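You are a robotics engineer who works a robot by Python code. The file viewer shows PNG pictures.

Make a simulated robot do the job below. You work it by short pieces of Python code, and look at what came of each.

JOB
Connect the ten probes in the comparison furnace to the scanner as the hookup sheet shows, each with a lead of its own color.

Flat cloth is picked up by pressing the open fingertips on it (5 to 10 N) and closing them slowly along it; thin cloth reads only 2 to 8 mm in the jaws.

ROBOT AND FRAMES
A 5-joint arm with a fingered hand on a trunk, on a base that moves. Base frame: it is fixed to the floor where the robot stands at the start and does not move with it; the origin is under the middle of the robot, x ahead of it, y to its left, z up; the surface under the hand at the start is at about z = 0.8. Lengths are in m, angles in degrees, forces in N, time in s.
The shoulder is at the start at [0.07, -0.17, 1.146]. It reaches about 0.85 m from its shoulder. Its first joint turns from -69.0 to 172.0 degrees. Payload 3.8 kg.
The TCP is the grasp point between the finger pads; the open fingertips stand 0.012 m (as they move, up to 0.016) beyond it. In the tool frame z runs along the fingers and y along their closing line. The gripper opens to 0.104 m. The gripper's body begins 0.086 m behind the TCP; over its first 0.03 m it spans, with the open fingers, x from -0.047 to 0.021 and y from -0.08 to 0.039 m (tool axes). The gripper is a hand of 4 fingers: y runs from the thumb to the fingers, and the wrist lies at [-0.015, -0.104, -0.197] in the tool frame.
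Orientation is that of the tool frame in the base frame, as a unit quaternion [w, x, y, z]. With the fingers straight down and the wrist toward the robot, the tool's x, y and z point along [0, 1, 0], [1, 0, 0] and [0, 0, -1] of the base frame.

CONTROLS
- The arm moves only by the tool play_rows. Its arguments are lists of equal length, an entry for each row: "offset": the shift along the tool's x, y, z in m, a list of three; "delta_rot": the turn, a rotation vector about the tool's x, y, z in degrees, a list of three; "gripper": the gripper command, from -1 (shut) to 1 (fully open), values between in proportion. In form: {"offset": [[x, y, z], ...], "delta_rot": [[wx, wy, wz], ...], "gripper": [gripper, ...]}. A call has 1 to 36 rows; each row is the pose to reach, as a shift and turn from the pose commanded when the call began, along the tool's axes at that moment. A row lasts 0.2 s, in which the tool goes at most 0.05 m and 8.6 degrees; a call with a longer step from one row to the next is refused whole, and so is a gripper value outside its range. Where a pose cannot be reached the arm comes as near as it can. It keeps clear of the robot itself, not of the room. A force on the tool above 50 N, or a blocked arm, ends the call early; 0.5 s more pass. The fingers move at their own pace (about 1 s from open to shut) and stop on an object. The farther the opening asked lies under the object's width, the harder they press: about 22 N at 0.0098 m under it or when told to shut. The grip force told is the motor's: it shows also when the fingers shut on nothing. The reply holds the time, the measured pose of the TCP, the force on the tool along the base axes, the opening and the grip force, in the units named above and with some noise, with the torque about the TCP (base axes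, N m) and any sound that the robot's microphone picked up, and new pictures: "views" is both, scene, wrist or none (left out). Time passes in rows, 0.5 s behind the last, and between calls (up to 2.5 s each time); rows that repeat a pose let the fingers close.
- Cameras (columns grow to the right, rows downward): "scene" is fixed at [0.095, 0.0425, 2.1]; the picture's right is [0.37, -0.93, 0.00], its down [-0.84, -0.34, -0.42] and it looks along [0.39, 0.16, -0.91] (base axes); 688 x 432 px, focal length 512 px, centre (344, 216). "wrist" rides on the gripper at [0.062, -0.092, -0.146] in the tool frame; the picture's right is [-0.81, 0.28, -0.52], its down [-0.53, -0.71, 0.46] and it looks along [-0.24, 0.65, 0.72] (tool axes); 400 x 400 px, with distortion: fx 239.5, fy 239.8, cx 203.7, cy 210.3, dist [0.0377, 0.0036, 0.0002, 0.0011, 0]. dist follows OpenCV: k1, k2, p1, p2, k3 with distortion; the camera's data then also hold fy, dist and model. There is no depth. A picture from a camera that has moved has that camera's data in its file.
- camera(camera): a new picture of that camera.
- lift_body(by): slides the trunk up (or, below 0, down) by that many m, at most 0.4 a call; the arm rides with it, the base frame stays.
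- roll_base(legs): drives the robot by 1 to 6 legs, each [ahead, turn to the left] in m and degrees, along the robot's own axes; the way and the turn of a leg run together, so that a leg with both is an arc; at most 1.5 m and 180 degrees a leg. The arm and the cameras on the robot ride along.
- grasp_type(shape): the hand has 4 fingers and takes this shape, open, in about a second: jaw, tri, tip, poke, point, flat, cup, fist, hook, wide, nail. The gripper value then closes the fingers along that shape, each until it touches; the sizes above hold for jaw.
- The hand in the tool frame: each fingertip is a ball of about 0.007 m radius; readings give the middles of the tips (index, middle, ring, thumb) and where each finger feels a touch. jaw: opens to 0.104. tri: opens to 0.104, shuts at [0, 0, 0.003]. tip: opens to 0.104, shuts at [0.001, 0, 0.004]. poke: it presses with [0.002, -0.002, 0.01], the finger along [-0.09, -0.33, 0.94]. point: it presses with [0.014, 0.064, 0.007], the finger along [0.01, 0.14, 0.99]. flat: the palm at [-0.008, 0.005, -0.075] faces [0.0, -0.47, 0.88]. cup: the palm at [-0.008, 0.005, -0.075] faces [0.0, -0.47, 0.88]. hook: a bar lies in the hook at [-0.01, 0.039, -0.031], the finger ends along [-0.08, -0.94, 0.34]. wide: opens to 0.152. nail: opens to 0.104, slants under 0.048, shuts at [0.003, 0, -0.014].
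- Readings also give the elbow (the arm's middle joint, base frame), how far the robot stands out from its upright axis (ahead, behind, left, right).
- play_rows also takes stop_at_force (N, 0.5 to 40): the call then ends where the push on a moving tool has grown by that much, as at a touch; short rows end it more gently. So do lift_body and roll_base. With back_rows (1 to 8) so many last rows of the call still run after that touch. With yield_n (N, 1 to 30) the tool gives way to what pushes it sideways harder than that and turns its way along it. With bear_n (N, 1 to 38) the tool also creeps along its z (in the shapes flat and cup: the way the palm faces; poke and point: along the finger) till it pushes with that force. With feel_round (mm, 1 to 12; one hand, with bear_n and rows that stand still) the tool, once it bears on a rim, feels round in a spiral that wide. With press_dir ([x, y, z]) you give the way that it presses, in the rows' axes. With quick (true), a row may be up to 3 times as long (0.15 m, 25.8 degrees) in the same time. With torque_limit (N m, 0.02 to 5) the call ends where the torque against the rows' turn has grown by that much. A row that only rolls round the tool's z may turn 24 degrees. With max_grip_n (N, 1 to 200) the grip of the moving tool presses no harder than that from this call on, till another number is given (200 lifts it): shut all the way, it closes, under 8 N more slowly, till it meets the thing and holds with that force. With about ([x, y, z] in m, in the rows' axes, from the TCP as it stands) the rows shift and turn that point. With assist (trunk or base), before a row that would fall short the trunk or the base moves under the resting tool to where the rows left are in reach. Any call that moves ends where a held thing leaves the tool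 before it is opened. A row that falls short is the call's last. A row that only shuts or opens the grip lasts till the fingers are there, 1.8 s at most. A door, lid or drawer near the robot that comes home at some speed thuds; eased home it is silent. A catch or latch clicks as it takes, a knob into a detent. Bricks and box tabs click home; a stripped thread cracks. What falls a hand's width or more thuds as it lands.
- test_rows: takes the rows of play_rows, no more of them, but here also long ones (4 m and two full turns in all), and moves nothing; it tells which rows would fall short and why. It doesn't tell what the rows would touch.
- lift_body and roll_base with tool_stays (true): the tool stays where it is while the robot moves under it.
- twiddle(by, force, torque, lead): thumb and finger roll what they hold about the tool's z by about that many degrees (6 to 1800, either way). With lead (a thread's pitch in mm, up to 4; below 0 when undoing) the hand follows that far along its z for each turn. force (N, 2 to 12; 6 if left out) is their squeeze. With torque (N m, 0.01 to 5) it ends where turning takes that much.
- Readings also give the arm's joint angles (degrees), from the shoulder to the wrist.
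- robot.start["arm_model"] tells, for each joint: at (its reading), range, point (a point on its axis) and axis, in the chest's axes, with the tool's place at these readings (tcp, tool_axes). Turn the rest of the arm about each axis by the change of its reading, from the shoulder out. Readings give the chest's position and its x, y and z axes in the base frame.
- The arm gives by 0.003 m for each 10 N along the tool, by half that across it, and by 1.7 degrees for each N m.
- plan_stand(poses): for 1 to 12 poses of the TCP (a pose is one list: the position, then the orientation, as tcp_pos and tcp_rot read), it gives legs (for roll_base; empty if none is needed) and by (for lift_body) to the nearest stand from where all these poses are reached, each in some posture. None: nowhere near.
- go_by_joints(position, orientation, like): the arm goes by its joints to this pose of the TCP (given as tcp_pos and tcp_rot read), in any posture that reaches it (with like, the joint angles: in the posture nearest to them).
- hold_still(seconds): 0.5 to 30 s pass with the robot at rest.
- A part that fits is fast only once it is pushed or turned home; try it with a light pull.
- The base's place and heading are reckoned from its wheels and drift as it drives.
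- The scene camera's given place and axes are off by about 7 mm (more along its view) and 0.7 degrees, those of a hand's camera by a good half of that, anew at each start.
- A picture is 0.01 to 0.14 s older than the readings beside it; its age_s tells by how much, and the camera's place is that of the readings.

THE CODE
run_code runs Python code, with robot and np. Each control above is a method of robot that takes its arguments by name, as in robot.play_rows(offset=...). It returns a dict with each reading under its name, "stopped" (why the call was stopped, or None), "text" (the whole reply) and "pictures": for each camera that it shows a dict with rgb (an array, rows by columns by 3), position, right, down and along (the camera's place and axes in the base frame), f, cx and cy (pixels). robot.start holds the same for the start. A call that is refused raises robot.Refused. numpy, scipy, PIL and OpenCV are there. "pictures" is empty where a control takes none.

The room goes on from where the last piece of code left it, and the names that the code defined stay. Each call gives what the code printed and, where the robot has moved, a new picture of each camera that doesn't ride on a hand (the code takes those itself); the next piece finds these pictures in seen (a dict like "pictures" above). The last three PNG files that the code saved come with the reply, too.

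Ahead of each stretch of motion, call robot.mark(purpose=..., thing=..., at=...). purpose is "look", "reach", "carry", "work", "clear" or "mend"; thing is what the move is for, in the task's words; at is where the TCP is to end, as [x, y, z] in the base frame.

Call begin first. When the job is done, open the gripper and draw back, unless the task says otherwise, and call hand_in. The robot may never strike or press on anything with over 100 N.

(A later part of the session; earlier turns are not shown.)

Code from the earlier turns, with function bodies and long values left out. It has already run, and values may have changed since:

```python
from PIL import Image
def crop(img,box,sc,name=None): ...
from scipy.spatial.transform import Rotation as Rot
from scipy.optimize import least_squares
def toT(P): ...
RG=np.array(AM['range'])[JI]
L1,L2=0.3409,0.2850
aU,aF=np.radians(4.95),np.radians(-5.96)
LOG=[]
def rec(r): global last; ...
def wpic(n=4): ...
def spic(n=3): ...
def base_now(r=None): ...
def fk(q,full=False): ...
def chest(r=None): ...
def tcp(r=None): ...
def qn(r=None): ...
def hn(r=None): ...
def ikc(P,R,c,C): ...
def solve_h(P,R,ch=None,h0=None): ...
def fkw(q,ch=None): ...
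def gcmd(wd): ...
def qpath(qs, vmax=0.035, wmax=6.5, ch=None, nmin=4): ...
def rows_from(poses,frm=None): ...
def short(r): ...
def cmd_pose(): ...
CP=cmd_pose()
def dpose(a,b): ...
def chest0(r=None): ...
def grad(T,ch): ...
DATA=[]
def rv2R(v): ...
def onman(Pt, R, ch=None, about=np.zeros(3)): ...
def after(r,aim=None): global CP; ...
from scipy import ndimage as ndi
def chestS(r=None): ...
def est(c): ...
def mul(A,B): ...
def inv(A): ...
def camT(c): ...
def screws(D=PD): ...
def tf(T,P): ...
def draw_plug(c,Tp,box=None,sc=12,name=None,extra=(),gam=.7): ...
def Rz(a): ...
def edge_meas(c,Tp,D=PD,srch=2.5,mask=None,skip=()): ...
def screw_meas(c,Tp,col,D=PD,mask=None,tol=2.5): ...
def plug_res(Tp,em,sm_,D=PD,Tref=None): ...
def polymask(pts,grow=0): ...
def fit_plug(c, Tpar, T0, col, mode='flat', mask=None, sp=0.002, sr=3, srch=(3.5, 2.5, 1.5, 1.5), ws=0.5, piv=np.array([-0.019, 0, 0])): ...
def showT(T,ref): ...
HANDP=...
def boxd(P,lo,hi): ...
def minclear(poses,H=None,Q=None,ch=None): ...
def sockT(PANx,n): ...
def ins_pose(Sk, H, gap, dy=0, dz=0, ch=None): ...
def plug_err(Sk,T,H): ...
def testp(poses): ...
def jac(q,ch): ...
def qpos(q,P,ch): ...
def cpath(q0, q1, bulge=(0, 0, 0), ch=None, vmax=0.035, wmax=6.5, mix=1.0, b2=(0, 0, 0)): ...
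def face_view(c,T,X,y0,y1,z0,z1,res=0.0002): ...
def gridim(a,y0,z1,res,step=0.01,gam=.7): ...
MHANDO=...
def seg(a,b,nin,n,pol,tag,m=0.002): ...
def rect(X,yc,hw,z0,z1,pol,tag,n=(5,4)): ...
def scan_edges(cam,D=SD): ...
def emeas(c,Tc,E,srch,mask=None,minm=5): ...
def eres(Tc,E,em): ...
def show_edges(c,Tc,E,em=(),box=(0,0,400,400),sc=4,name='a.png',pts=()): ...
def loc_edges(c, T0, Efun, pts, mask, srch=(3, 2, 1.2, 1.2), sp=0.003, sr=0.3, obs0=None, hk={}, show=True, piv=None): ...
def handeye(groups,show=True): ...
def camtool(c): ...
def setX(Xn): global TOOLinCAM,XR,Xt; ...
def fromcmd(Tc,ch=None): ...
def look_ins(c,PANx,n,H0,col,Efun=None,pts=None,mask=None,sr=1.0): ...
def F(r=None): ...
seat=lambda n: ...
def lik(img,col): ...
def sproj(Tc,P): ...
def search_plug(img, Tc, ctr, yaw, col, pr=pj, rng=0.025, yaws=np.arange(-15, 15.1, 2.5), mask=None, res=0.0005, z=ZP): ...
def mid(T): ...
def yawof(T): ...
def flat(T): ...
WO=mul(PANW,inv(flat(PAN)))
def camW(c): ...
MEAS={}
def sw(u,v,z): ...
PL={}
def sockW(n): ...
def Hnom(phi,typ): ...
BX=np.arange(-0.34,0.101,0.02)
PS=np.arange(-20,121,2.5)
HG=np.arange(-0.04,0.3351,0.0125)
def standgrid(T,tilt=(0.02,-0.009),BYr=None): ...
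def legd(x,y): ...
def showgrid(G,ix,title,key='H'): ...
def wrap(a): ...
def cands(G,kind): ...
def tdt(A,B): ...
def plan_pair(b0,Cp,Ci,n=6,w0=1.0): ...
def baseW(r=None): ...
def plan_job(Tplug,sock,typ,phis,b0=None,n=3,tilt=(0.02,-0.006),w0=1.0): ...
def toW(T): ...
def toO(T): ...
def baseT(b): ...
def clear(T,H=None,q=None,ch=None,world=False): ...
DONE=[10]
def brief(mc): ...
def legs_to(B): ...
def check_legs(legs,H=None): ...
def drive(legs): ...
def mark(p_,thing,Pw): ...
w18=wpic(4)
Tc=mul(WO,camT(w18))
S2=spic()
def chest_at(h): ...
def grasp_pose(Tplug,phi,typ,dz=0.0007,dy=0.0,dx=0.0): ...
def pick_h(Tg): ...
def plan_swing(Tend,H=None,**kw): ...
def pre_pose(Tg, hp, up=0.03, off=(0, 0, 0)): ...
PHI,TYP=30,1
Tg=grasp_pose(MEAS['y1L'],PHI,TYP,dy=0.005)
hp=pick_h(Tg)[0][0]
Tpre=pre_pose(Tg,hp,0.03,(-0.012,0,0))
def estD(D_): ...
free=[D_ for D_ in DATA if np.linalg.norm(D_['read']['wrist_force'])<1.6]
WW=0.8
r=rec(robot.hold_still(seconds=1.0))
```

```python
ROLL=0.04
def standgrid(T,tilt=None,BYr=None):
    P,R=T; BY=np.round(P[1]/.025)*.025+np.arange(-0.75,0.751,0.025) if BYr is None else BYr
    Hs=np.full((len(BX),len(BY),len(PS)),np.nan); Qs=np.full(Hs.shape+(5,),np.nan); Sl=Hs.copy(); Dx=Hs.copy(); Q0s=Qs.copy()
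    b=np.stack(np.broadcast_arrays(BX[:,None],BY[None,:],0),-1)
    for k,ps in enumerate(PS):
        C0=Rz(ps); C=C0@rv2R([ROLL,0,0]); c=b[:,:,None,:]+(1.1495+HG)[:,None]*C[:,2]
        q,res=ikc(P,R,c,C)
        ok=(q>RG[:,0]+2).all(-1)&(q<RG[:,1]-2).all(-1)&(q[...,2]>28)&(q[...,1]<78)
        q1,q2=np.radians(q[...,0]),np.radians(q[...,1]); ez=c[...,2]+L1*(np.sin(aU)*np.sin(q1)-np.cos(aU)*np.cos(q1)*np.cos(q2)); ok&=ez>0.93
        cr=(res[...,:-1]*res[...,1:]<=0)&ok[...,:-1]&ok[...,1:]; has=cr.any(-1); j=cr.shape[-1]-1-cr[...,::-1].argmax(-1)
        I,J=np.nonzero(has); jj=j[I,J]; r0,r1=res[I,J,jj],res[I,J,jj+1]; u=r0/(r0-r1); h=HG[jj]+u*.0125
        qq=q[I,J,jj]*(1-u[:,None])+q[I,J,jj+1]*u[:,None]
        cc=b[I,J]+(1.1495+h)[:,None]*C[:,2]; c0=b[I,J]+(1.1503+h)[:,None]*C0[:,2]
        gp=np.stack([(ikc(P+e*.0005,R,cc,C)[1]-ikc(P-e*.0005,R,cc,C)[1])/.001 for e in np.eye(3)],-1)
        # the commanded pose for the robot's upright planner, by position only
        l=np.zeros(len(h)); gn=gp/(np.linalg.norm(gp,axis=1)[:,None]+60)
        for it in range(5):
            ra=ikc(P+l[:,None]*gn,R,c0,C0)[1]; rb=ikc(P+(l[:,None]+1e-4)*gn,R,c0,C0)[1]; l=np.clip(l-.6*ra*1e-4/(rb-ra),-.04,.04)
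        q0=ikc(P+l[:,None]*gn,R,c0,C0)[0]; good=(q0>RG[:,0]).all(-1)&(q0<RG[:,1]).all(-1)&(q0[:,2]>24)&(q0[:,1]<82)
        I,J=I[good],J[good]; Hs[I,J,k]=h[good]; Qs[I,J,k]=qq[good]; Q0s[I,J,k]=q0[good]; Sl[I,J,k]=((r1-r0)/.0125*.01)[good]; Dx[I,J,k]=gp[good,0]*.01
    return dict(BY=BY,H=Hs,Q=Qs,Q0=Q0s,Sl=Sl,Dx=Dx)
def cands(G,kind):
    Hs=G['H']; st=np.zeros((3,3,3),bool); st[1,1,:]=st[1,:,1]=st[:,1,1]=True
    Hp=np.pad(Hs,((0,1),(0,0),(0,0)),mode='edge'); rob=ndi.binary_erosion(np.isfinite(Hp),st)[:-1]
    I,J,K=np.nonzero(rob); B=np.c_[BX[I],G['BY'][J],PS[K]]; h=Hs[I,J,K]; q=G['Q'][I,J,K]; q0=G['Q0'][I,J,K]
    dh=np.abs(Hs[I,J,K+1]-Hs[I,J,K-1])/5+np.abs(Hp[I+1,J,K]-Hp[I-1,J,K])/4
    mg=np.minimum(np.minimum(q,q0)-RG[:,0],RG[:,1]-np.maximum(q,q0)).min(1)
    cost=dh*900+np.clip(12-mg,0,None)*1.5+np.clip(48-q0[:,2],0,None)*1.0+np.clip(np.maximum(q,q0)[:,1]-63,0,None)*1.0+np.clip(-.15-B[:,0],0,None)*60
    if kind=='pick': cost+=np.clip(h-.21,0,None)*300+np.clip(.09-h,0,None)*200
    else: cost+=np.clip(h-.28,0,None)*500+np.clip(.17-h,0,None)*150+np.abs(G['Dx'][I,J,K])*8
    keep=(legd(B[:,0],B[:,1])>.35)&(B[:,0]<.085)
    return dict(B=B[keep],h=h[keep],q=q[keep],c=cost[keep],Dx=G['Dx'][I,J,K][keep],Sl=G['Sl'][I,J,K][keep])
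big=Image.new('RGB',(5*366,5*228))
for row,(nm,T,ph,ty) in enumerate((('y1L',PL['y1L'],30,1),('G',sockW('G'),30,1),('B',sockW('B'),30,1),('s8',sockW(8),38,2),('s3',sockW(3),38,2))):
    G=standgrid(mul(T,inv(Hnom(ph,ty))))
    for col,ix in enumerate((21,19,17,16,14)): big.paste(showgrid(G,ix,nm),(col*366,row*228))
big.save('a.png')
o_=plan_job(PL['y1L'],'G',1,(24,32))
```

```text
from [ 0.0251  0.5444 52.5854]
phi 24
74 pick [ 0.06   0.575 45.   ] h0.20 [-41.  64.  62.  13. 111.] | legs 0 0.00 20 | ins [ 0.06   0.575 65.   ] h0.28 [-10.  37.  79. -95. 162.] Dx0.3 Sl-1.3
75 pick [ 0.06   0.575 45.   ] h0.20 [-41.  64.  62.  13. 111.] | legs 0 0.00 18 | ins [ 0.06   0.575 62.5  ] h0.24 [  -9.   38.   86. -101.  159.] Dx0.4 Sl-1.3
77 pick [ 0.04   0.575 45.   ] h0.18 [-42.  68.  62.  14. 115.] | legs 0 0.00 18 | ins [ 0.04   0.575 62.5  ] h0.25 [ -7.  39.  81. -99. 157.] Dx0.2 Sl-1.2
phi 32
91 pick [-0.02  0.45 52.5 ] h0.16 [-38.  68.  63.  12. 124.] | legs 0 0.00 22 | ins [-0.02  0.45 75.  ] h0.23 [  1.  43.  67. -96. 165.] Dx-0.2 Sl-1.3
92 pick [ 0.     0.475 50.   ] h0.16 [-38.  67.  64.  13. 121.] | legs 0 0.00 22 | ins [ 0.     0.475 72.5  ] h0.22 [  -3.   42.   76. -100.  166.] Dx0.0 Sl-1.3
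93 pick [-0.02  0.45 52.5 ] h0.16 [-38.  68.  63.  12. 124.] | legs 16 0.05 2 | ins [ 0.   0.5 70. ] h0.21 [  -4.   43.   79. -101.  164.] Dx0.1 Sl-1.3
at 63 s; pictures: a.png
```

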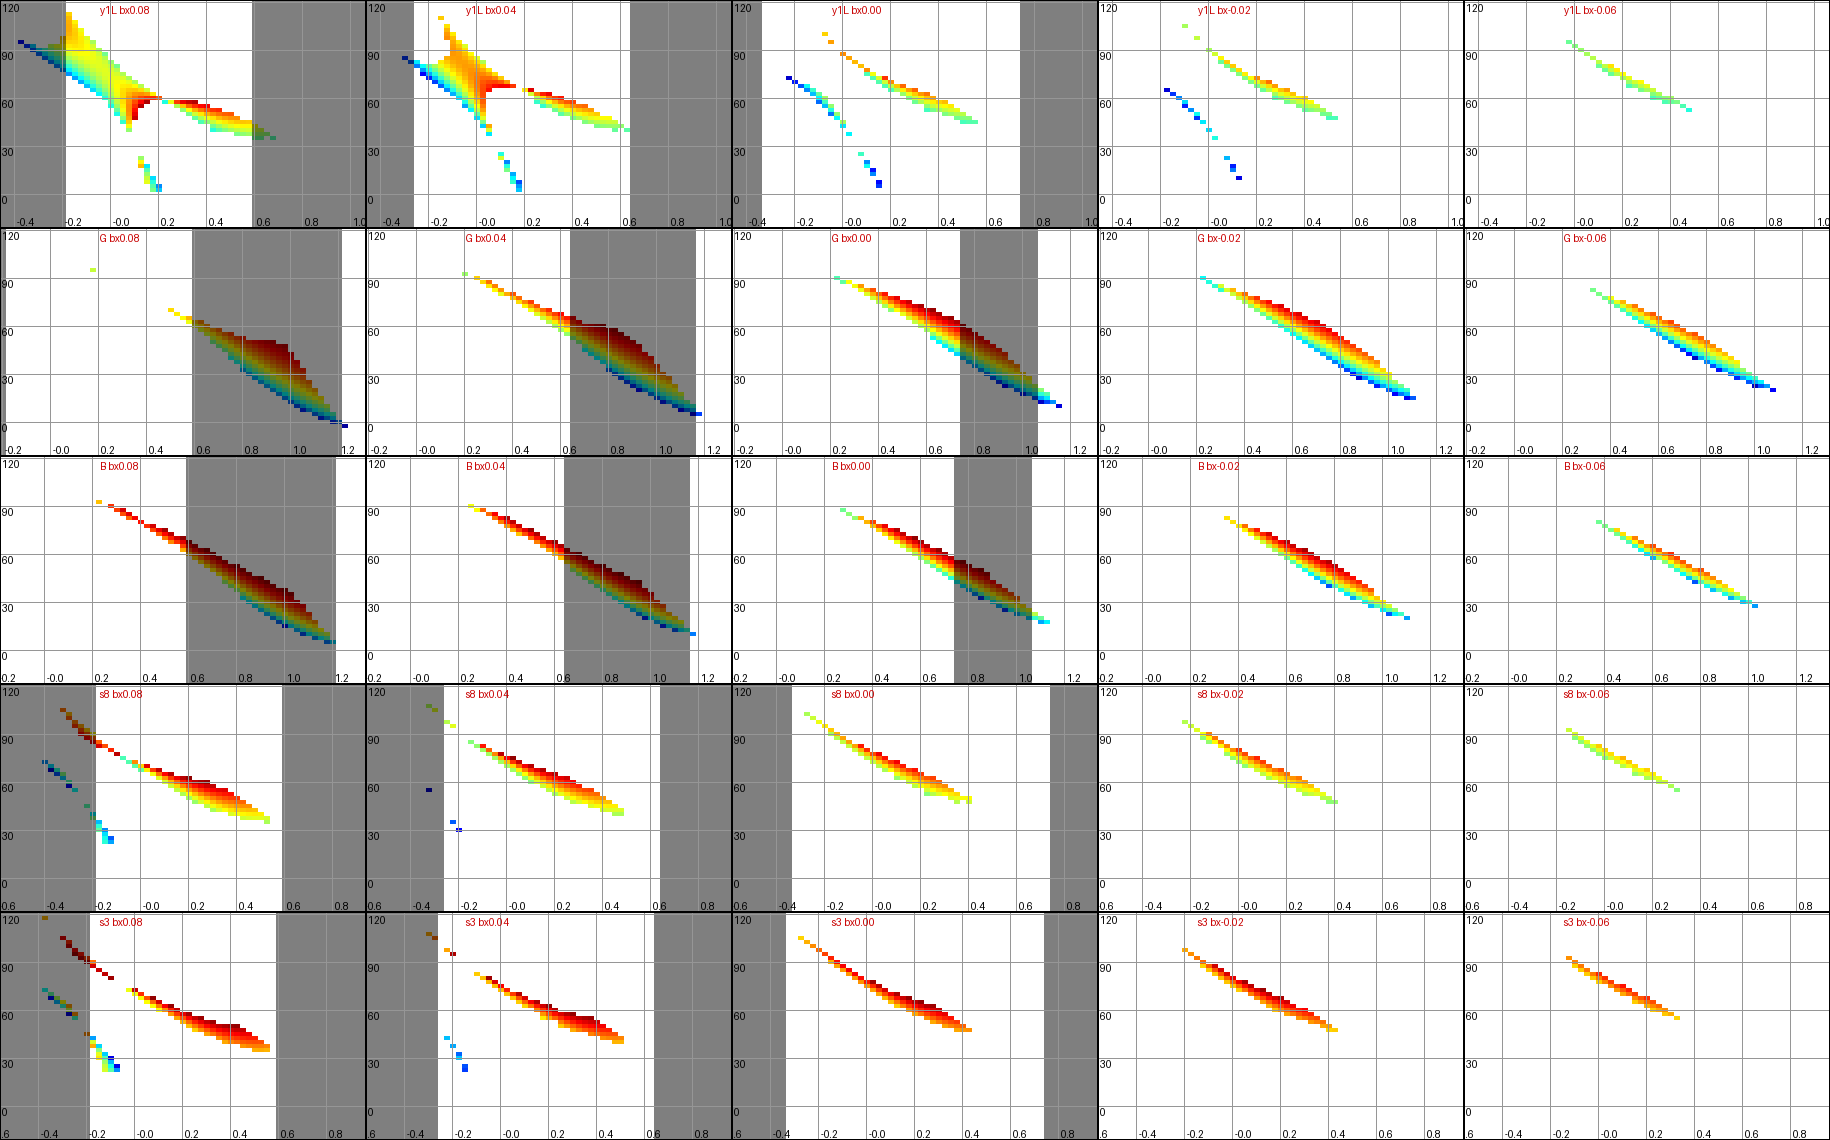

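```python
def drive(legs,settle=1.0):
    r=rec(robot.roll_base(legs=[list(map(float,l)) for l in legs])); short(r)
    r=rec(robot.hold_still(seconds=settle)); after(r); C=chest()[1]; print('  base',baseW(),'roll %.4f pitch %.4f'%(C[2,1],-C[2,0]),'q',qn()); return r
legs=[[0.045,-7.5]]; check_legs(legs); r=drive(legs)
PHI,TYP=26,1
Tg=grasp_pose(MEAS['y1L'],PHI,TYP,dy=0.005); print(pick_h(Tg)); hp=pick_h(Tg)[0][0]; print(hp,brief(clear(Tg)))
Tpre=pre_pose(Tg,hp,0.022,(-0.014,0,0)); poses=plan_swing(Tpre,bulge=(-0.015,0,0.01))
```

```text
legs [[0.045, -7.5]] end [ 0.0547  0.5783 45.0854] hand [[0.65, 0.43, 0.89], [0.66, 0.39, 0.89]] leg dist 0.364 max bx 0.055
  clear {}
{'clock': 64.7, 'grip_width': 0.0421, 'finger_force': 0.0, 'wrist_force': [0.1, -0.5, -0.1], 'ft_torque': [0.02, 0.01, 0.02]} tcp [0.6615 0.3834 0.8942] q [-48.4  68.9  96.6 -17.1  25.3] h0.272
  real [0.6628 0.3819 0.8945] tilt [ 0.0267 -0.0257] res0 0.84
  base [ 0.0546  0.584  45.1854] roll 0.0371 pitch 0.0002 q [-48.7  69.6  96.4 -17.2  26.2]
[(np.float64(0.196), array([-40.6,  63.6,  59. ,  17.5, 111.6]))]
0.196 {'table': (0.001, 1), 'scan': (0.001, 2)}
pre: turn [1.77 6.29 3.62] q [-48.  70.  61.  23. 120.] clear {'table': (0.021, 0), 'scan': (0.008, 3)}
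rows 21 q0 [-49.  69.  97. -18.  26.] q1 [-48.  70.  61.  23. 120.] range ok False q4min 61 clear {'scan': (0.007, 3, 20)}
  path [[0.661, 0.38, 0.9], [0.661, 0.356, 0.909], [0.665, 0.341, 0.913], [0.674, 0.323, 0.915], [0.687, 0.305, 0.914], [0.701, 0.291, 0.911], [0.701, 0.291, 0.911]]
Traceback (most recent call last):
  File "code55", line 12, in plan_swing
    print('  path',[tf(WO,T[0]).round(3).tolist() for T in poses[::max(1,len(poses)//5)]+poses[-1:]]); print('  ',testp(poses))
                                                                                                                  ~~~~~^^^^^^^
  File "code35", line 31, in testp
    o,d=rows_from([tocmd(T) for T in poses],CP); return robot.test_rows(offset=o,delta_rot=d,gripper=[-1]*len(o))['text'].split('\n')[0]
        ~~~~~~~~~^^^^^^^^^^^^^^^^^^^^^^^^^^^^^^
  File "code15", line 16, in rows_from
    o,d=zip(*[rel(P,R,frm) for P,R in poses]); return list(o),list(d)
              ~~~^^^^^^^^^
  File "code14", line 33, in rel
    p0,R0=frm or tcp(); return (R0.T@(np.asarray(P)-p0)).tolist(),Rot.from_matrix(R0.T@R).as_rotvec(degrees=True).tolist()
                                                                  ~~~~~~~~~~~~~~~^^^^^^^^
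numpy.linalg.LinAlgError: SVD did not converge
at 66 s; pictures: scene
```

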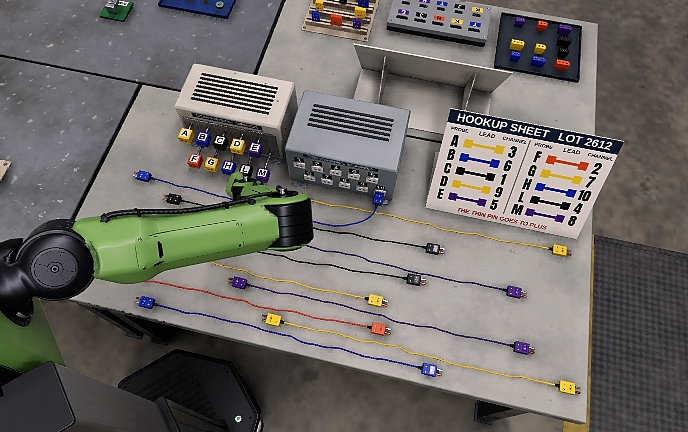

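```python
def perr(A,B): return np.r_[A[0]-B[0],WW*Rot.from_matrix(A[1]@B[1].T).as_rotvec()]
def J6(q,ch):
    T=fkw(q,ch); return np.stack([perr(fkw(q+1e-3*e,ch),T)/1e-3 for e in np.eye(5)],1)
def tocmd(T,ch=None,ch0=None,full=False):
    ch=ch or chest(); ch0=ch0 or chest0(); q=ikc(*T,*ch)[0]
    nv=np.linalg.svd(J6(q,ch))[0][:,5]; B=np.eye(6)-np.outer(nv,nv); qp=q.copy()
    for i in range(25):
        e=B@perr(fkw(qp,ch0),T)
        if np.linalg.norm(e)<1e-5: break
        dq=-np.linalg.lstsq(B@J6(qp,ch0),e,rcond=None)[0]; qp+=dq*min(1,6/np.abs(dq).max())
    return (fkw(qp,ch0),qp,np.linalg.norm(e)) if full else fkw(qp,ch0)
def fromcmd(Tc,ch=None,q=None,full=False):
    ch=ch or chest(); q=np.array(qn() if q is None else q,float)
    for i in range(25):
        dq=-np.linalg.lstsq(J6(q,ch),perr(fkw(q,ch),Tc),rcond=None)[0]; q+=dq*min(1,6/np.abs(dq).max())
        if np.abs(dq).max()<1e-3: break
    return (fkw(q,ch),q) if full else fkw(q,ch)
q0=fromcmd(CP,full=True)[1]; q1=ikc(*Tpre,*chest())[0]
Q,poses=cpath(q0,q1,bulge=(-0.015,0,0.01))
for q,T in zip(Q,poses):
    Tc,qp,e=tocmd(T,full=True); print(q.round(0),qp.round(0),'%.4f'%e,dpose(Tc,T))
print(tocmd(Tg,chest_at(hp),(chest0()[0]+[0,0,hp-hn()],chest0()[1]),True)[1:])
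```

```text
[-51.  72.  97. -17.  31.] [-51.  73.  88.  -6.  32.] 0.0000 (array([-0.0069, -0.0077,  0.0111]), array([ 0.17, -0.19,  0.03]))
[-56.  79.  96. -14.  40.] [-56.  79.  87.  -3.  40.] 0.0000 (array([-0.0066, -0.0074,  0.0138]), array([ 0.15, -0.11,  0.03]))
[-63.  89.  94.  -9.  50.] [-63.  87.  85.   2.  49.] 0.0000 (array([-0.0065, -0.0066,  0.0181]), array([ 0.08, -0.03,  0.02]))
[-68.  96.  91.  -3.  54.] [-68.  92.  82.   8.  51.] 0.0000 (array([-0.0106, -0.009 ,  0.0198]), array([ 0.11, -0.11,  0.01]))
[-72. 101.  87.   5.  58.] [-71.  96.  79.  15.  55.] 0.0000 (array([-0.0167, -0.0115,  0.0214]), array([ 0.14, -0.22, -0.04]))
[-70.  99.  84.   9.  62.] [-70.  95.  77.  19.  59.] 0.0000 (array([-0.017 , -0.0101,  0.0231]), array([ 0.08, -0.22, -0.07]))
[-68.  96.  83.  10.  65.] [-68.  92.  75.  20.  63.] 0.0000 (array([-0.0158, -0.0081,  0.0245]), array([ 0.02, -0.21, -0.08]))
[-66.  93.  82.  12.  68.] [-66.  90.  74.  21.  67.] 0.0000 (array([-0.0149, -0.0062,  0.026 ]), array([-0.02, -0.21, -0.08]))
[-65.  90.  80.  13.  72.] [-65.  89.  73.  23.  72.] 0.0000 (array([-0.0147, -0.0045,  0.0275]), array([-0.07, -0.22, -0.07]))
[-63.  88.  79.  15.  77.] [-63.  87.  71.  24.  76.] 0.0000 (array([-0.0157, -0.0038,  0.0283]), array([-0.08, -0.25, -0.09]))
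[-62.  86.  77.  16.  81.] [-62.  85.  69.  26.  81.] 0.0000 (array([-0.0169, -0.0034,  0.0287]), array([-0.09, -0.29, -0.11]))
[-60.  84.  75.  18.  85.] [-60.  83.  68.  27.  85.] 0.0000 (array([-0.0182, -0.0029,  0.0291]), array([-0.1 , -0.32, -0.13]))
[-59.  82.  74.  19.  89.] [-59.  81.  66.  28.  90.] 0.0000 (array([-0.0193, -0.0023,  0.0294]), array([-0.11, -0.36, -0.16]))
[-58.  81.  72.  20.  94.] [-58.  80.  65.  28.  94.] 0.0000 (array([-0.0204, -0.0017,  0.0296]), array([-0.12, -0.39, -0.19]))
[-56.  79.  70.  21.  98.] [-56.  78.  63.  29.  99.] 0.0000 (array([-0.0215, -0.0011,  0.0298]), array([-0.13, -0.41, -0.21]))
[-55.  77.  68.  21. 102.] [-55.  76.  61.  29. 103.] 0.0000 (array([-0.0226, -0.0004,  0.0299]), array([-0.14, -0.44, -0.24]))
[-53.  75.  66.  22. 107.] [-53.  74.  60.  30. 107.] 0.0000 (array([-0.0236,  0.0003,  0.0299]), array([-0.15, -0.47, -0.27]))
[-51.  73.  64.  23. 111.] [-51.  73.  58.  30. 112.] 0.0000 (array([-0.0246,  0.0011,  0.0299]), array([-0.16, -0.49, -0.3 ]))
[-50.  72.  63.  23. 115.] [-50.  71.  57.  30. 116.] 0.0000 (array([-0.0255,  0.0018,  0.0298]), array([-0.17, -0.51, -0.32]))
[-49.  70.  61.  23. 118.] [-49.  70.  55.  30. 119.] 0.0000 (array([-0.026 ,  0.0023,  0.0297]), array([-0.18, -0.52, -0.34]))
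[-48.  70.  61.  23. 120.] [-48.  70.  55.  30. 121.] 0.0000 (array([-0.0263,  0.0026,  0.0297]), array([-0.18, -0.53, -0.35]))
(array([-40.7088,  63.1252,  53.3901,  23.8026, 112.7859]), np.float64(7.5049520402237546e-06))
at 66 s; pictures: none, as the robot has not moved
```

```python
def obst():
    B=[([.298,-.52,.7],[1,2,.8],.03),([.7643,.035,.8],[1,.335,.97],.015),([.83,.37,.8],[1,.69,.975],.015),([.773,.411,.893],[.83,.644,.917],.015),([.733,.386,.833],[.83,.619,.857],.015)]
    B+=[(sockW(k)[0]+[-.06,-.0127,-.0064],sockW(k)[0]+[0,.0127,.0064],.012) for k in DONE]
    return np.array([b[0] for b in B]),np.array([b[1] for b in B]),np.array([b[2] for b in B])
def dists(q,ch,H,OB):
    c,C=ch; p_,R_,el,W,_=fk(q,True); P=np.r_[tf((p_,R_),HANDP[:,:3]),[el,(el+W)/2]]; r_=np.r_[HANDP[:,3],.06,.05]
    if H is not None: P=np.r_[P,tf(mul((p_,R_),H),[[.013,.0055,0],[.013,-.0055,0],[-.04,0,0]])]; r_=np.r_[r_,.002,.002,.006]
    P=tf(WO,P@C.T+c); d=boxd(P[:,None],OB[0],OB[1])
    sh=np.where((P[:,1]<-.04)&(P[:,2]<1.06),(.772+(P[:,2]-.8)*.35-P[:,0])*.93,1)
    return np.c_[d,sh]-r_[:,None]
def jpath(q0,q1,H=None,ch=None,via=None,vmax=0.035,wmax=6.5,ztop=None,wst=25):
    ch=ch or chest(); OB=obst(); mg=np.r_[OB[2],.02]; us=np.linspace(0,1,15); d0=dists(q0,ch,H,OB); d1=dists(q1,ch,H,OB)
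    need=[np.minimum(mg,np.minimum(d0+u*.12,d1+(1-u)*.12)) for u in us]
    Qf=lambda y,u:q0+np.outer(u,q1-q0)+np.outer(np.sin(np.pi*u),y[:5])+np.outer(np.sin(2*np.pi*u),y[5:])
    p0,p1=fkw(q0,ch)[0],fkw(q1,ch)[0]
    def f(y):
        Q=Qf(y,us); e=[np.clip(need[i]-dists(Q[i],ch,H,OB),0,None).ravel()*1500 for i in range(1,14)]
        P=np.array([fkw(q,ch)[0] for q in Q]); ref=p0+np.outer(us,p1-p0)+(np.outer(np.sin(np.pi*us),via) if via is not None else 0)
        lo=np.minimum(RG[:,0]+4,np.minimum(q0,q1)); hi=np.maximum(np.minimum(RG[:,1]-4,[170,78,140,111,168]),np.maximum(q0,q1)); lo[2]=min(42,q0[2],q1[2])
        return np.r_[np.concatenate(e),(P-ref).ravel()*wst,np.clip(lo-Q,0,None).ravel()*2,np.clip(Q-hi,0,None).ravel()*2,y[:5]*.1,y[5:]*.25]
    y=least_squares(f,np.zeros(10),max_nfev=40).x
    Q=qpath(Qf(y,np.linspace(0,1,15)),vmax,wmax,ch); return Q,[fkw(q,ch) for q in Q]
def plan_swing(Tend,H=None,q0=None,**kw):
    q1=ikc(*Tend,*chest())[0]; q0=fromcmd(CP,full=True)[1] if q0 is None else q0
    Q,poses=jpath(q0,q1,H,**kw); poses[-1]=Tend
    print('rows',len(Q),'q0',q0.round(0),'q1',q1.round(0),'qmin',Q.min(0).round(0),'qmax',Q.max(0).round(0),'clear',brief(minclear(poses,H,Q)))
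    print('  path',[tf(WO,T[0]).round(3).tolist() for T in poses[::max(1,len(poses)//5)]+poses[-1:]]); print('  ',testp(poses))
    return poses
Tpre=pre_pose(Tg,hp,0.018,(-0.02,0,0)); poses=plan_swing(Tpre)
```

```text
pre: turn [1.69 6.62 3.7 ] q [-48.  69.  61.  23. 119.] clear {'table': (0.017, 0), 'scan': (0.014, 3)}
rows 17 q0 [-49.  69.  97. -18.  26.] q1 [-48.  69.  61.  23. 119.] qmin [-51.  69.  61. -17.  28.] qmax [-48.  74.  96.  23. 119.] clear {'scan': (0.012, 3, 16), 'probeL': (0.048, 0, 4)}
  path [[0.663, 0.383, 0.896], [0.673, 0.365, 0.893], [0.68, 0.345, 0.893], [0.684, 0.326, 0.896], [0.689, 0.308, 0.9], [0.694, 0.293, 0.906], [0.695, 0.291, 0.907]]
   would fall short: row 6, 7, 8, 9, 10, 11, 12, 13, 14, 15, 16, 17 (row 6: the arm can't take that pose from this posture; short by 0.005 m and 3.0 degrees; no clear posture reaches the last pose from here; with assist the robot looks for a place from which the rows are in reach)
at 66 s; pictures: scene
```

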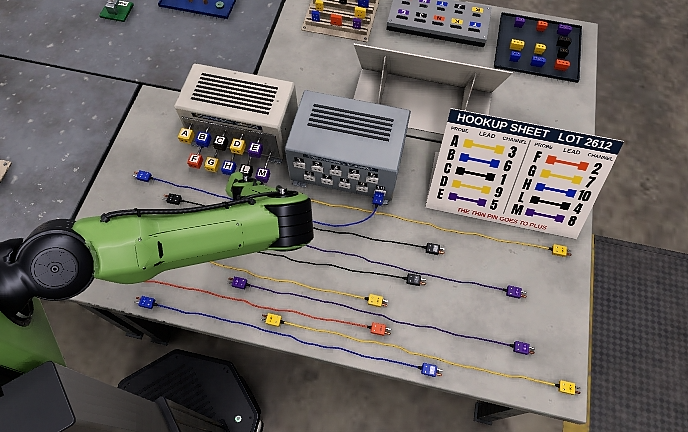

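```python
print(toT(last['elbow'])-(chest0()[0]+chest0()[1]@fk(qn(),True)[2]), ikc(*CP,*chest0()))
def testc(cm):
    o,d=rows_from(cm,CP); return robot.test_rows(offset=o,delta_rot=d,gripper=[-1]*len(o))['text'].split('\n')[0]
cm=[tocmd(T,full=True) for T in poses]
for c_ in cm: print(c_[1].round(1),end=' ')
print()
qa=ikc(*CP,*chest0())[0]
for dq in ([0,0,0,0,30],[0,0,0,0,90],[0,0,-30,0,0],[0,0,0,40,0],[0,8,0,0,0],[-8,0,0,0,0],[10,-10,0,0,0]):
    print(dq,testc([fkw(qa+np.array(dq)*u,chest0()) for u in np.linspace(.1,1,10)])[:200])
```

```text
[-0.0006 -0.0062 -0.0045] (array([-48.1809,  68.8863,  87.6329,  -7.4787,  26.6828]), np.float64(0.8389812455096437))
[-49.3  69.9  87.1  -6.3  29.9] [-49.7  70.5  85.4  -3.9  34.7] [-50.2  71.4  82.8  -0.5  41.9] [-50.6  72.2  80.3   2.9  48.9] [-50.9  72.7  77.9   6.   55.7] [-51.2  73.1  75.6   9.   62.2] [-51.4  73.2  73.3  11.7  68.6] [-51.4  73.1  71.1  14.3  74.8] [-51.4  72.9  69.   16.7  80.8] [-51.2  72.6  67.   18.9  86.7] [-50.9  72.1  64.9  21.   92.5] [-50.5  71.6  63.   22.9  98.2] [-50.1  71.   61.   24.7 103.8] [-49.6  70.4  59.1  26.5 109.4] [-49.1  69.7  57.3  28.1 114.9] [-48.7  69.3  56.   29.2 118.6] [-48.5  69.1  55.4  29.8 120.4] 
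[0, 0, 0, 0, 30] every row is in reach
[0, 0, 0, 0, 90] every row is in reach
[0, 0, -30, 0, 0] every row is in reach
[0, 0, 0, 40, 0] every row is in reach
[0, 8, 0, 0, 0] every row is in reach
[-8, 0, 0, 0, 0] every row is in reach
[10, -10, 0, 0, 0] every row is in reach
at 66 s; pictures: scene
```

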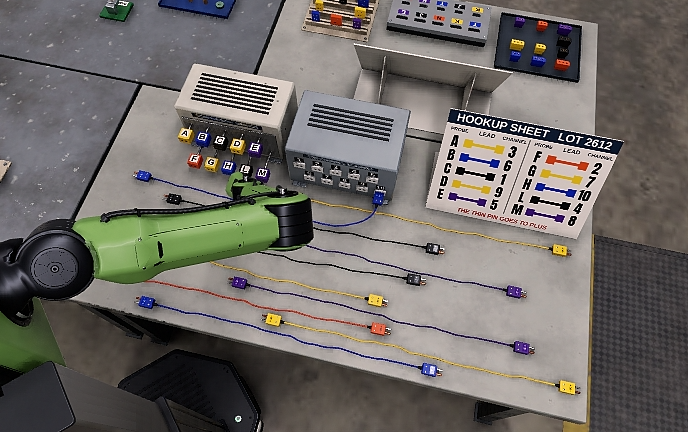

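```python
import re
def first_short(Qs):
    t=testc([fkw(np.array(q,float),chest0()) for q in Qs]); m=re.search(r'row (\d+):',t)
    return (int(m.group(1))-1 if m else None),t
LIM={}
for q7 in list(range(-20,171,10)):
    pre=[[-30,50,80,-30,26],[-30,50,80,-30,(26+q7)/2],[-30,50,80,-30,q7]]
    q6s=np.arange(-20,60,3); i,t=first_short([qa*.5+np.array(pre[0])*.5]+pre+[[-30,50,80,a,q7] for a in q6s]); up=None if i is None else (q6s[i-4] if i>=4 else 'pre')
    q6s=np.arange(-40,-118,-3); i,t2=first_short([qa*.5+np.array(pre[0])*.5]+pre+[[-30,50,80,a,q7] for a in q6s]); dn=None if i is None else (q6s[i-4] if i>=4 else 'pre')
    LIM[q7]=(dn,up); print(q7,dn,up,t[t.find('('):][:110] if up is not None else '',t2[t2.find('('):][:110] if dn is not None else '')
```

```text
-20 -115 None  (row 30: joint 4 at its end (1 is at the shoulder); short by 0.006 m and 1.0 degrees; no clear posture reaches
-10 -115 None  (row 30: joint 4 at its end (1 is at the shoulder); short by 0.006 m and 1.0 degrees; no clear posture reaches
0 -115 None  (row 30: joint 4 at its end (1 is at the shoulder); short by 0.006 m and 1.0 degrees; no clear posture reaches
10 -115 None  (row 30: joint 4 at its end (1 is at the shoulder); short by 0.005 m and 1.0 degrees; no clear posture reaches
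20 -115 None  (row 30: joint 4 at its end (1 is at the shoulder); short by 0.005 m and 1.0 degrees; no clear posture reaches
30 -115 None  (row 30: joint 4 at its end (1 is at the shoulder); short by 0.005 m and 1.0 degrees; no clear posture reaches
40 -115 None  (row 30: joint 4 at its end (1 is at the shoulder); short by 0.005 m and 1.0 degrees; no clear posture reaches
50 -115 None  (row 30: joint 4 at its end (1 is at the shoulder); short by 0.006 m and 1.0 degrees; no clear posture reaches
60 -115 None  (row 30: joint 4 at its end (1 is at the shoulder); short by 0.006 m and 1.0 degrees; no clear posture reaches
70 -115 None  (row 30: joint 4 at its end (1 is at the shoulder); short by 0.005 m and 1.0 degrees; no clear posture reaches
80 -115 None  (row 30: joint 4 at its end (1 is at the shoulder); short by 0.006 m and 1.0 degrees; no clear posture reaches
90 -115 None  (row 30: joint 4 at its end (1 is at the shoulder); short by 0.006 m and 1.0 degrees; no clear posture reaches
100 -115 None  (row 30: joint 4 at its end (1 is at the shoulder); short by 0.005 m and 1.0 degrees; no clear posture reaches
110 -115 None  (row 30: joint 4 at its end (1 is at the shoulder); short by 0.005 m and 1.0 degrees; no clear posture reaches
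120 -115 None  (row 30: joint 4 at its end (1 is at the shoulder); short by 0.005 m and 1.0 degrees; no clear posture reaches
130 -115 None  (row 30: joint 4 at its end (1 is at the shoulder); short by 0.005 m and 1.0 degrees; no clear posture reaches
140 -115 None  (row 30: joint 4 at its end (1 is at the shoulder); short by 0.005 m and 1.0 degrees; no clear posture reaches
150 -115 None  (row 30: joint 4 at its end (1 is at the shoulder); short by 0.005 m and 1.0 degrees; no clear posture reaches
160 -115 None  (row 30: joint 4 at its end (1 is at the shoulder); short by 0.005 m and 1.0 degrees; no clear posture reaches
170 -115 None  (row 30: joint 4 at its end (1 is at the shoulder); short by 0.005 m and 1.0 degrees; no clear posture reaches
at 66 s; pictures: scene
```

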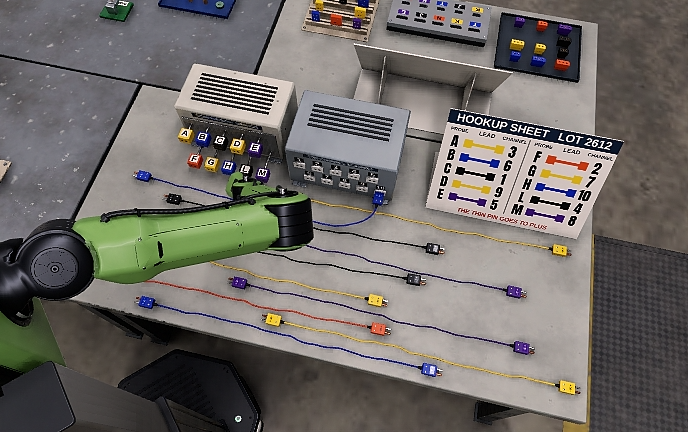

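```python
def route(qs,n=8):
    out=[]
    for a,b in zip(qs[:-1],qs[1:]): out+=list(np.linspace(a,b,n+1)[1:])
    return out
qe=cm[-1][1]
for nm,qs in (('q7,q6,q4',[qa,[*qa[:4],qe[4]],[*qa[:3],qe[3],qe[4]],qe]),('q4,q6,q7',[qa,[*qe[:3],qa[3],qa[4]],[*qe[:4],qa[4]],qe]),('lerp',[qa,(qa+qe)/2,qe]),('low',[qa,[-40,60,70,10,70],qe])):
    Qs=route([np.array(q,float) for q in qs]); i,t=first_short(Qs); print(nm,None if i is None else Qs[i].round(0),t[t.find('('):][:200])
for dz in (-0.02,-0.01,0,0.01,0.02):
    cs=[(T[0]+[0,0,dz*min(1,i/5)],T[1]) for i,(T,_,_) in enumerate(cm)]; t=testc(cs); print(dz,t[t.find('('):][:120] or t)
```

```text
q7,q6,q4 [-48.  69.  88.  16. 120.] (row 13: the arm can't take that pose from this posture; short by 0.02 m and 5.0 degrees; no clear posture reaches the last pose from here; with assist the robot looks for a place from which the rows 
q4,q6,q7 [-49.  69.  55.   2.  27.] (row 10: the arm can't take that pose from this posture; short by 0.019 m and 5.0 degrees; no clear posture reaches the last pose from here; with assist the robot looks for a place from which the rows
lerp [-48.  69.  72.  11.  74.] (row 8: the arm can't take that pose from this posture; short by 0.004 m and 3.0 degrees; no clear posture reaches the last pose from here; with assist the robot looks for a place from which the rows 
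low [-44.  65.  63.  20.  95.] (row 12: the arm can't take that pose from this posture; short by 0.013 m and 5.0 degrees; no clear posture reaches the last pose from here; with assist the robot looks for a place from which the rows
-0.02 (row 3: the arm can't take that pose from this posture; short by 0.005 m and 3.0 degrees; no clear posture reaches the l
-0.01 (row 5: the arm can't take that pose from this posture; short by 0.004 m and 3.0 degrees; no clear posture reaches the l
0 (row 6: the arm can't take that pose from this posture; short by 0.005 m and 3.0 degrees; no clear posture reaches the l
0.01 (row 2: the arm can't take that pose from this posture; short by 0.007 m and 4.0 degrees; no clear posture reaches the l
0.02 (row 2: the arm can't take that pose from this posture; short by 0.008 m and 4.0 degrees; no clear posture reaches the l
at 66 s; pictures: scene
```

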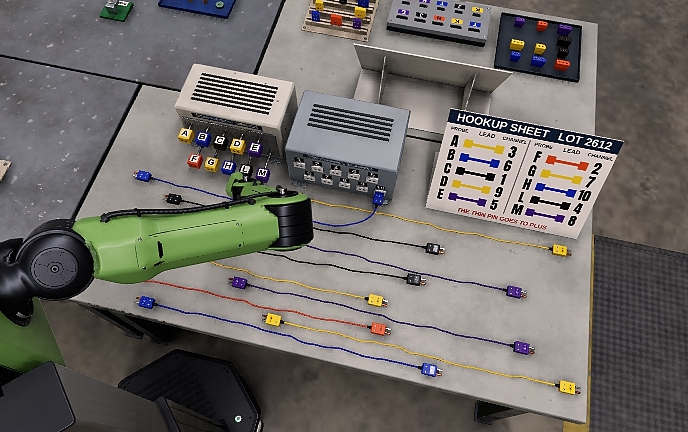

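```python
def tshort(t): return t[t.find('('):][:230] if '(' in t else t
for qx in ([-48.5,69,55.4,2,27],[-48.2,68.9,87.6,16,120],qe):
    qx=np.array(qx,float); Qs=route([qa,qx],12); base_=[fkw(q,chest0()) for q in Qs]
    r0,gp,gr=grad(base_[-1],chest0()); n_=gp/np.linalg.norm(gp); print(qx,gp.round(0),gr.round(0))
    for off in (-0.02,-0.01,-0.005,0,0.005,0.01,0.02):
        cs=[(T[0]+n_*off*(i+1)/12,T[1]) for i,T in enumerate(base_)]; print('  ',off,tshort(testc(cs))[:130])
c2=cmd_pose(); print(dpose(c2,CP))
```

```text
[-48.5  69.   55.4   2.   27. ] [ 289.  -53. -230.] [ -9.  79. -17.]
   -0.02 (row 1: the arm can't take that pose from this posture; short by 0.01 m and 1.0 degrees; no clear posture reaches the last pose fr
   -0.01 (row 2: the arm can't take that pose from this posture; short by 0.021 m and 2.0 degrees; no clear posture reaches the last pose f
   -0.005 (row 2: the arm can't take that pose from this posture; short by 0.011 m and 1.0 degrees; no clear posture reaches the last pose f
   0 (row 10: the arm can't take that pose from this posture; short by 0.011 m and 1.0 degrees; no clear posture reaches the last pose 
   0.005 every row is in reach
   0.01 (row 9: the arm can't take that pose from this posture; short by 0.011 m and 1.0 degrees; no clear posture reaches the last pose f
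   0.02 (row 5: the arm can't take that pose from this posture; short by 0.021 m and 2.0 degrees; no clear posture reaches the last pose f
[-48.2  68.9  87.6  16.  120. ] [ 249.  175. -424.] [10. 61. 57.]
   -0.02 (row 1: the arm can't take that pose from this posture; short by 0.004 m and 3.0 degrees; no clear posture reaches the last pose f
   -0.01 (row 2: the arm can't take that pose from this posture; short by 0.013 m and 8.0 degrees; no clear posture reaches the last pose f
   -0.005 (row 2: the arm can't take that pose from this posture; short by 0.007 m and 4.0 degrees; no clear posture reaches the last pose f
   0 every row is in reach
   0.005 every row is in reach
   0.01 (row 6: the arm can't take that pose from this posture; short by 0.007 m and 4.0 degrees; no clear posture reaches the last pose f
   0.02 (row 4: the arm can't take that pose from this posture; short by 0.014 m and 8.0 degrees; no clear posture reaches the last pose f
[-48.5117  69.0707  55.41    29.7851 120.4397] [ 406. -109. -428.] [41. 89. 63.]
   -0.02 (row 1: the arm can't take that pose from this posture; short by 0.004 m and 4.0 degrees; no clear posture reaches the last pose f
   -0.01 (row 2: the arm can't take that pose from this posture; short by 0.008 m and 8.0 degrees; no clear posture reaches the last pose f
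   -0.005 (row 2: the arm can't take that pose from this posture; short by 0.005 m and 4.0 degrees; no clear posture reaches the last pose f
   0 (row 8: the arm can't take that pose from this posture; short by 0.01 m and 8.0 degrees; no clear posture reaches the last pose fr
   0.005 every row is in reach
   0.01 (row 9: the arm can't take that pose from this posture; short by 0.004 m and 4.0 degrees; no clear posture reaches the last pose f
   0.02 (row 5: the arm can't take that pose from this posture; short by 0.007 m and 8.0 degrees; no clear posture reaches the last pose f
(array([0., 0., 0.]), array([0., 0., 0.]))
at 66 s; pictures: scene
```

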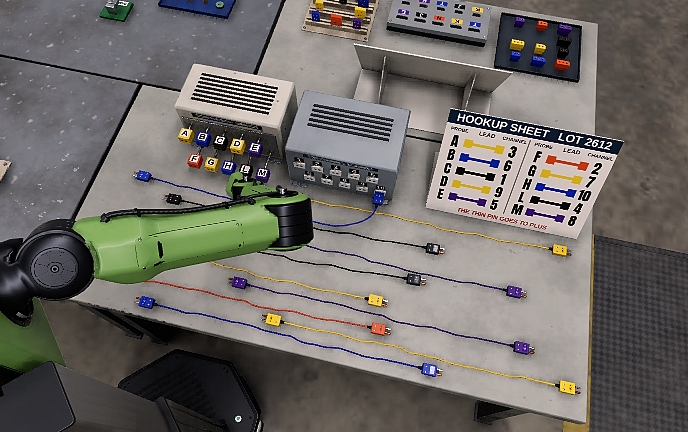

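```python
def chest00(r=None):
    b=base_now(r); return np.array([b[0],b[1],1.1503+hn(r)]),Rz(b[2])
for L in LOG[3:]:
    c0=chest00(L); d_=(toT(L['elbow'])-(c0[0]+c0[1]@fk(qn(L),True)[2]))@c0[1]; C=chest(L)[1]
    print(L['clock'],(d_*1000).round(1),'head %.2f'%(yawof((0,C))-base_now(L)[2]),'roll %.4f'%C[2,1],((chest(L)[0]-chestS(L)[0])@c0[1]*1000).round(1),(dpose(tcp(L),fkw(qn(L),chest(L)))[0]@c0[1]*1000).round(1))
def chest0(r=None):
    r=r or last; c0=chest00(r); return toT(r['elbow'])-c0[1]@fk(qn(r),True)[2],c0[1]
print(testp(poses))
```

```text
12.1 [-0.2 -6.4 -5.5] head -0.32 roll 0.0227 [ 1.4 -2.3 -1.1] [ 0.8 -0.3  1.5]
16.1 [-0.2 -6.4 -5.5] head -0.32 roll 0.0218 [ 1.4 -2.2 -1.6] [0.2 0.3 1.9]
29.3 [-0.2 -3.  -5.5] head -0.33 roll 0.0221 [ 0.6 -2.3 -1.5] [ 0.5 -0.3  0.9]
30.2 [ 0.6 -1.1 -1.8] head -0.33 roll 0.0220 [ 0.6 -2.3 -1.4] [2.  0.  0.1]
30.9 [ 2.2 -2.9 -2.6] head -0.33 roll 0.0221 [ 0.6 -2.2 -1.5] [ 0.1  0.6 -0.1]
32.4 [-0.6 -3.7 -4.8] head -0.33 roll 0.0218 [ 1.8 -3.2 -0.6] [ 0.6  1.1 -0.3]
32.9 [-2.5 -4.  -3.9] head -0.33 roll 0.0220 [ 1.7 -3.2 -0.6] [1.  1.4 0.1]
33.4 [-2.5 -4.  -3.9] head -0.33 roll 0.0220 [ 1.8 -3.3 -0.6] [ 1.1  0.9 -0.4]
33.9 [-2.5 -4.  -3.9] head -0.33 roll 0.0221 [ 1.7 -3.3 -0.6] [ 1.1  1.  -0.4]
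34.4 [-2.5 -4.  -3.9] head -0.33 roll 0.0221 [ 1.7 -3.2 -0.6] [ 1.1  0.9 -0.4]
34.8 [-0.3 -2.2 -5.1] head -0.33 roll 0.0221 [ 1.7 -3.2 -0.6] [ 1.2  0.1 -0.6]
37.3 [ 1.6 -0.4 -7. ] head -0.32 roll 0.0221 [ 1.9 -3.3 -4.4] [-0.6  0.3  0.9]
38.4 [ 1.6 -0.4 -7. ] head -0.33 roll 0.0219 [ 2.  -3.4 -4.4] [-0.2  0.7  1.2]
40.7 [-0.8  0.3 -6.5] head -0.33 roll 0.0223 [ 1.3 -1.9 -3.4] [-0.5 -0.1 -1.4]
44.6 [-1.7 -3.9 -8. ] head -0.33 roll 0.0222 [ 1.3 -1.9 -3.4] [-0.2 -0.7  0.2]
47.7 [ 0.4 -4.4 -4.8] head -0.33 roll 0.0216 [ 1.6 -2.4 -0.3] [ 0.6  0.5 -1.5]
49.4 [ 1.5 -0.1 -4.5] head -0.33 roll 0.0203 [ 1.3 -3.4 -1.4] [-0.4  0.5  0.5]
50.4 [-0.3 -3.2 -3.7] head -0.31 roll 0.0208 [ 2.  -1.6 -0.9] [ 0.6 -1.1  0.6]
51.5 [-0.7 -0.2 -5. ] head -0.32 roll 0.0207 [ 2.1 -1.6 -0.9] [0.1 0.3 0.3]
52.6 [ 1.2 -0.1 -2.4] head -0.33 roll 0.0201 [ 1.6 -2.4 -0.8] [-0.  -0.4 -0.2]
55.5 [-2.9 -0.8 -3.7] head -0.32 roll 0.0221 [ 1.3 -1.6 -1.6] [-0.7 -1.   0.6]
62.0 [ 3.8  1.8 -2.8] head 0.02 roll 0.0385 [2.3 1.  0.9] [ 0.6 -0.6 -0.2]
63.0 [ 1.5 -0.6 -3. ] head -0.00 roll 0.0392 [3.1 0.2 1. ] [0.2 0.9 1.6]
64.7 [-2.1 -3.1 -3.4] head -0.20 roll 0.0368 [-1.1 -2.3  1.1] [-0.2 -0.9 -0.5]
65.7 [-4.9 -3.9 -4.5] head -0.21 roll 0.0371 [-2.2 -2.4  1.8] [ 1.5  1.  -1.9]
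every row is in reach
at 66 s; pictures: scene
```

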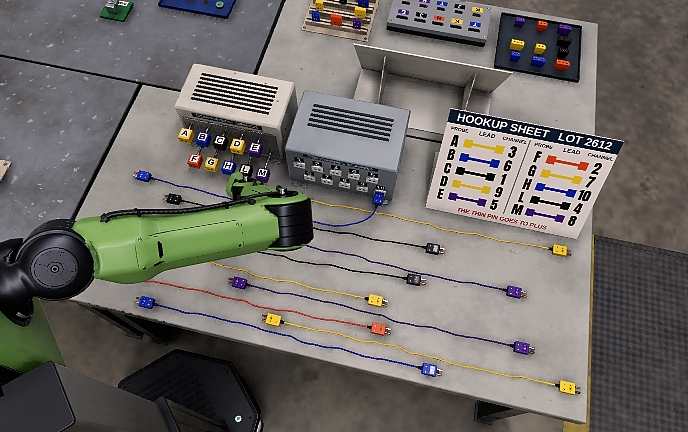

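```python
PZ=0.0
def chest0(r=None):
    r=r or last; b=base_now(r); C=Rz(yawof((0,chest(r)[1]))); return np.array([b[0],b[1],1.1458+hn(r)+PZ])+C@[0,-0.002,0],C
def tune(poses,step=0.002,n=5):
    global PZ
    z0=PZ; ok=[]
    for k in range(-n,n+1):
        PZ=z0+k*step
        if testp(poses).startswith('every'): ok.append(PZ)
    PZ=float(np.mean(ok)) if ok else z0
    print('  planner ok for',np.round(ok,3).tolist()); return bool(ok)
def play(poses,grip,check=True,**kw):
    if check and not testp(poses).startswith('every'):
        assert tune(poses),testp(poses)
    cm=[tocmd(T) for T in poses]
    o,d=rows_from(cm,CP); g_=list(map(float,grip)) if np.ndim(grip) else [float(grip)]*len(o)
    r=rec(robot.play_rows(offset=o,delta_rot=d,gripper=g_,**kw)); short(r); after(r,poses[-1]); return r
tune(poses)
r=play(poses,gcmd(0.038)); w19=wpic(3); print(dpose(est(w19),poses[-1]))
crop(w19['rgb'],(0,0,400,400),3,'a.png')
```

```text
planner ok for [-0.002, 0.0, 0.002]
{'clock': 70.0, 'stopped': 'stopped in row 17: the arm was blocked; the commanded pose is now the measured one', 'grip_width': 0.0389, 'finger_force': 0.1, 'wrist_force': [0.1, -0.2, -0.1], 'ft_torque': [0.01, -0.02, 0.03]} tcp [0.6986 0.2822 0.9079] q [-48.2  69.4  59.8  24.2 119.2] h0.273
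    joints allow a turn about the tool's z of : [0.0, 0.0]
    stops so far : 1
    stopped in row 17 : the arm was blocked; the commanded pose is now the measured one
  real [0.6988 0.2803 0.9067] tilt [ 0.0268 -0.0259] res0 0.22 err [ 0.0041 -0.0093  0.0006] [-0.17 -0.3  -0.04]
(array([ 0.0037, -0.0079,  0.0014]), array([-0.15, -0.21, -0.08]))
at 70 s; pictures: scene, a.png
```

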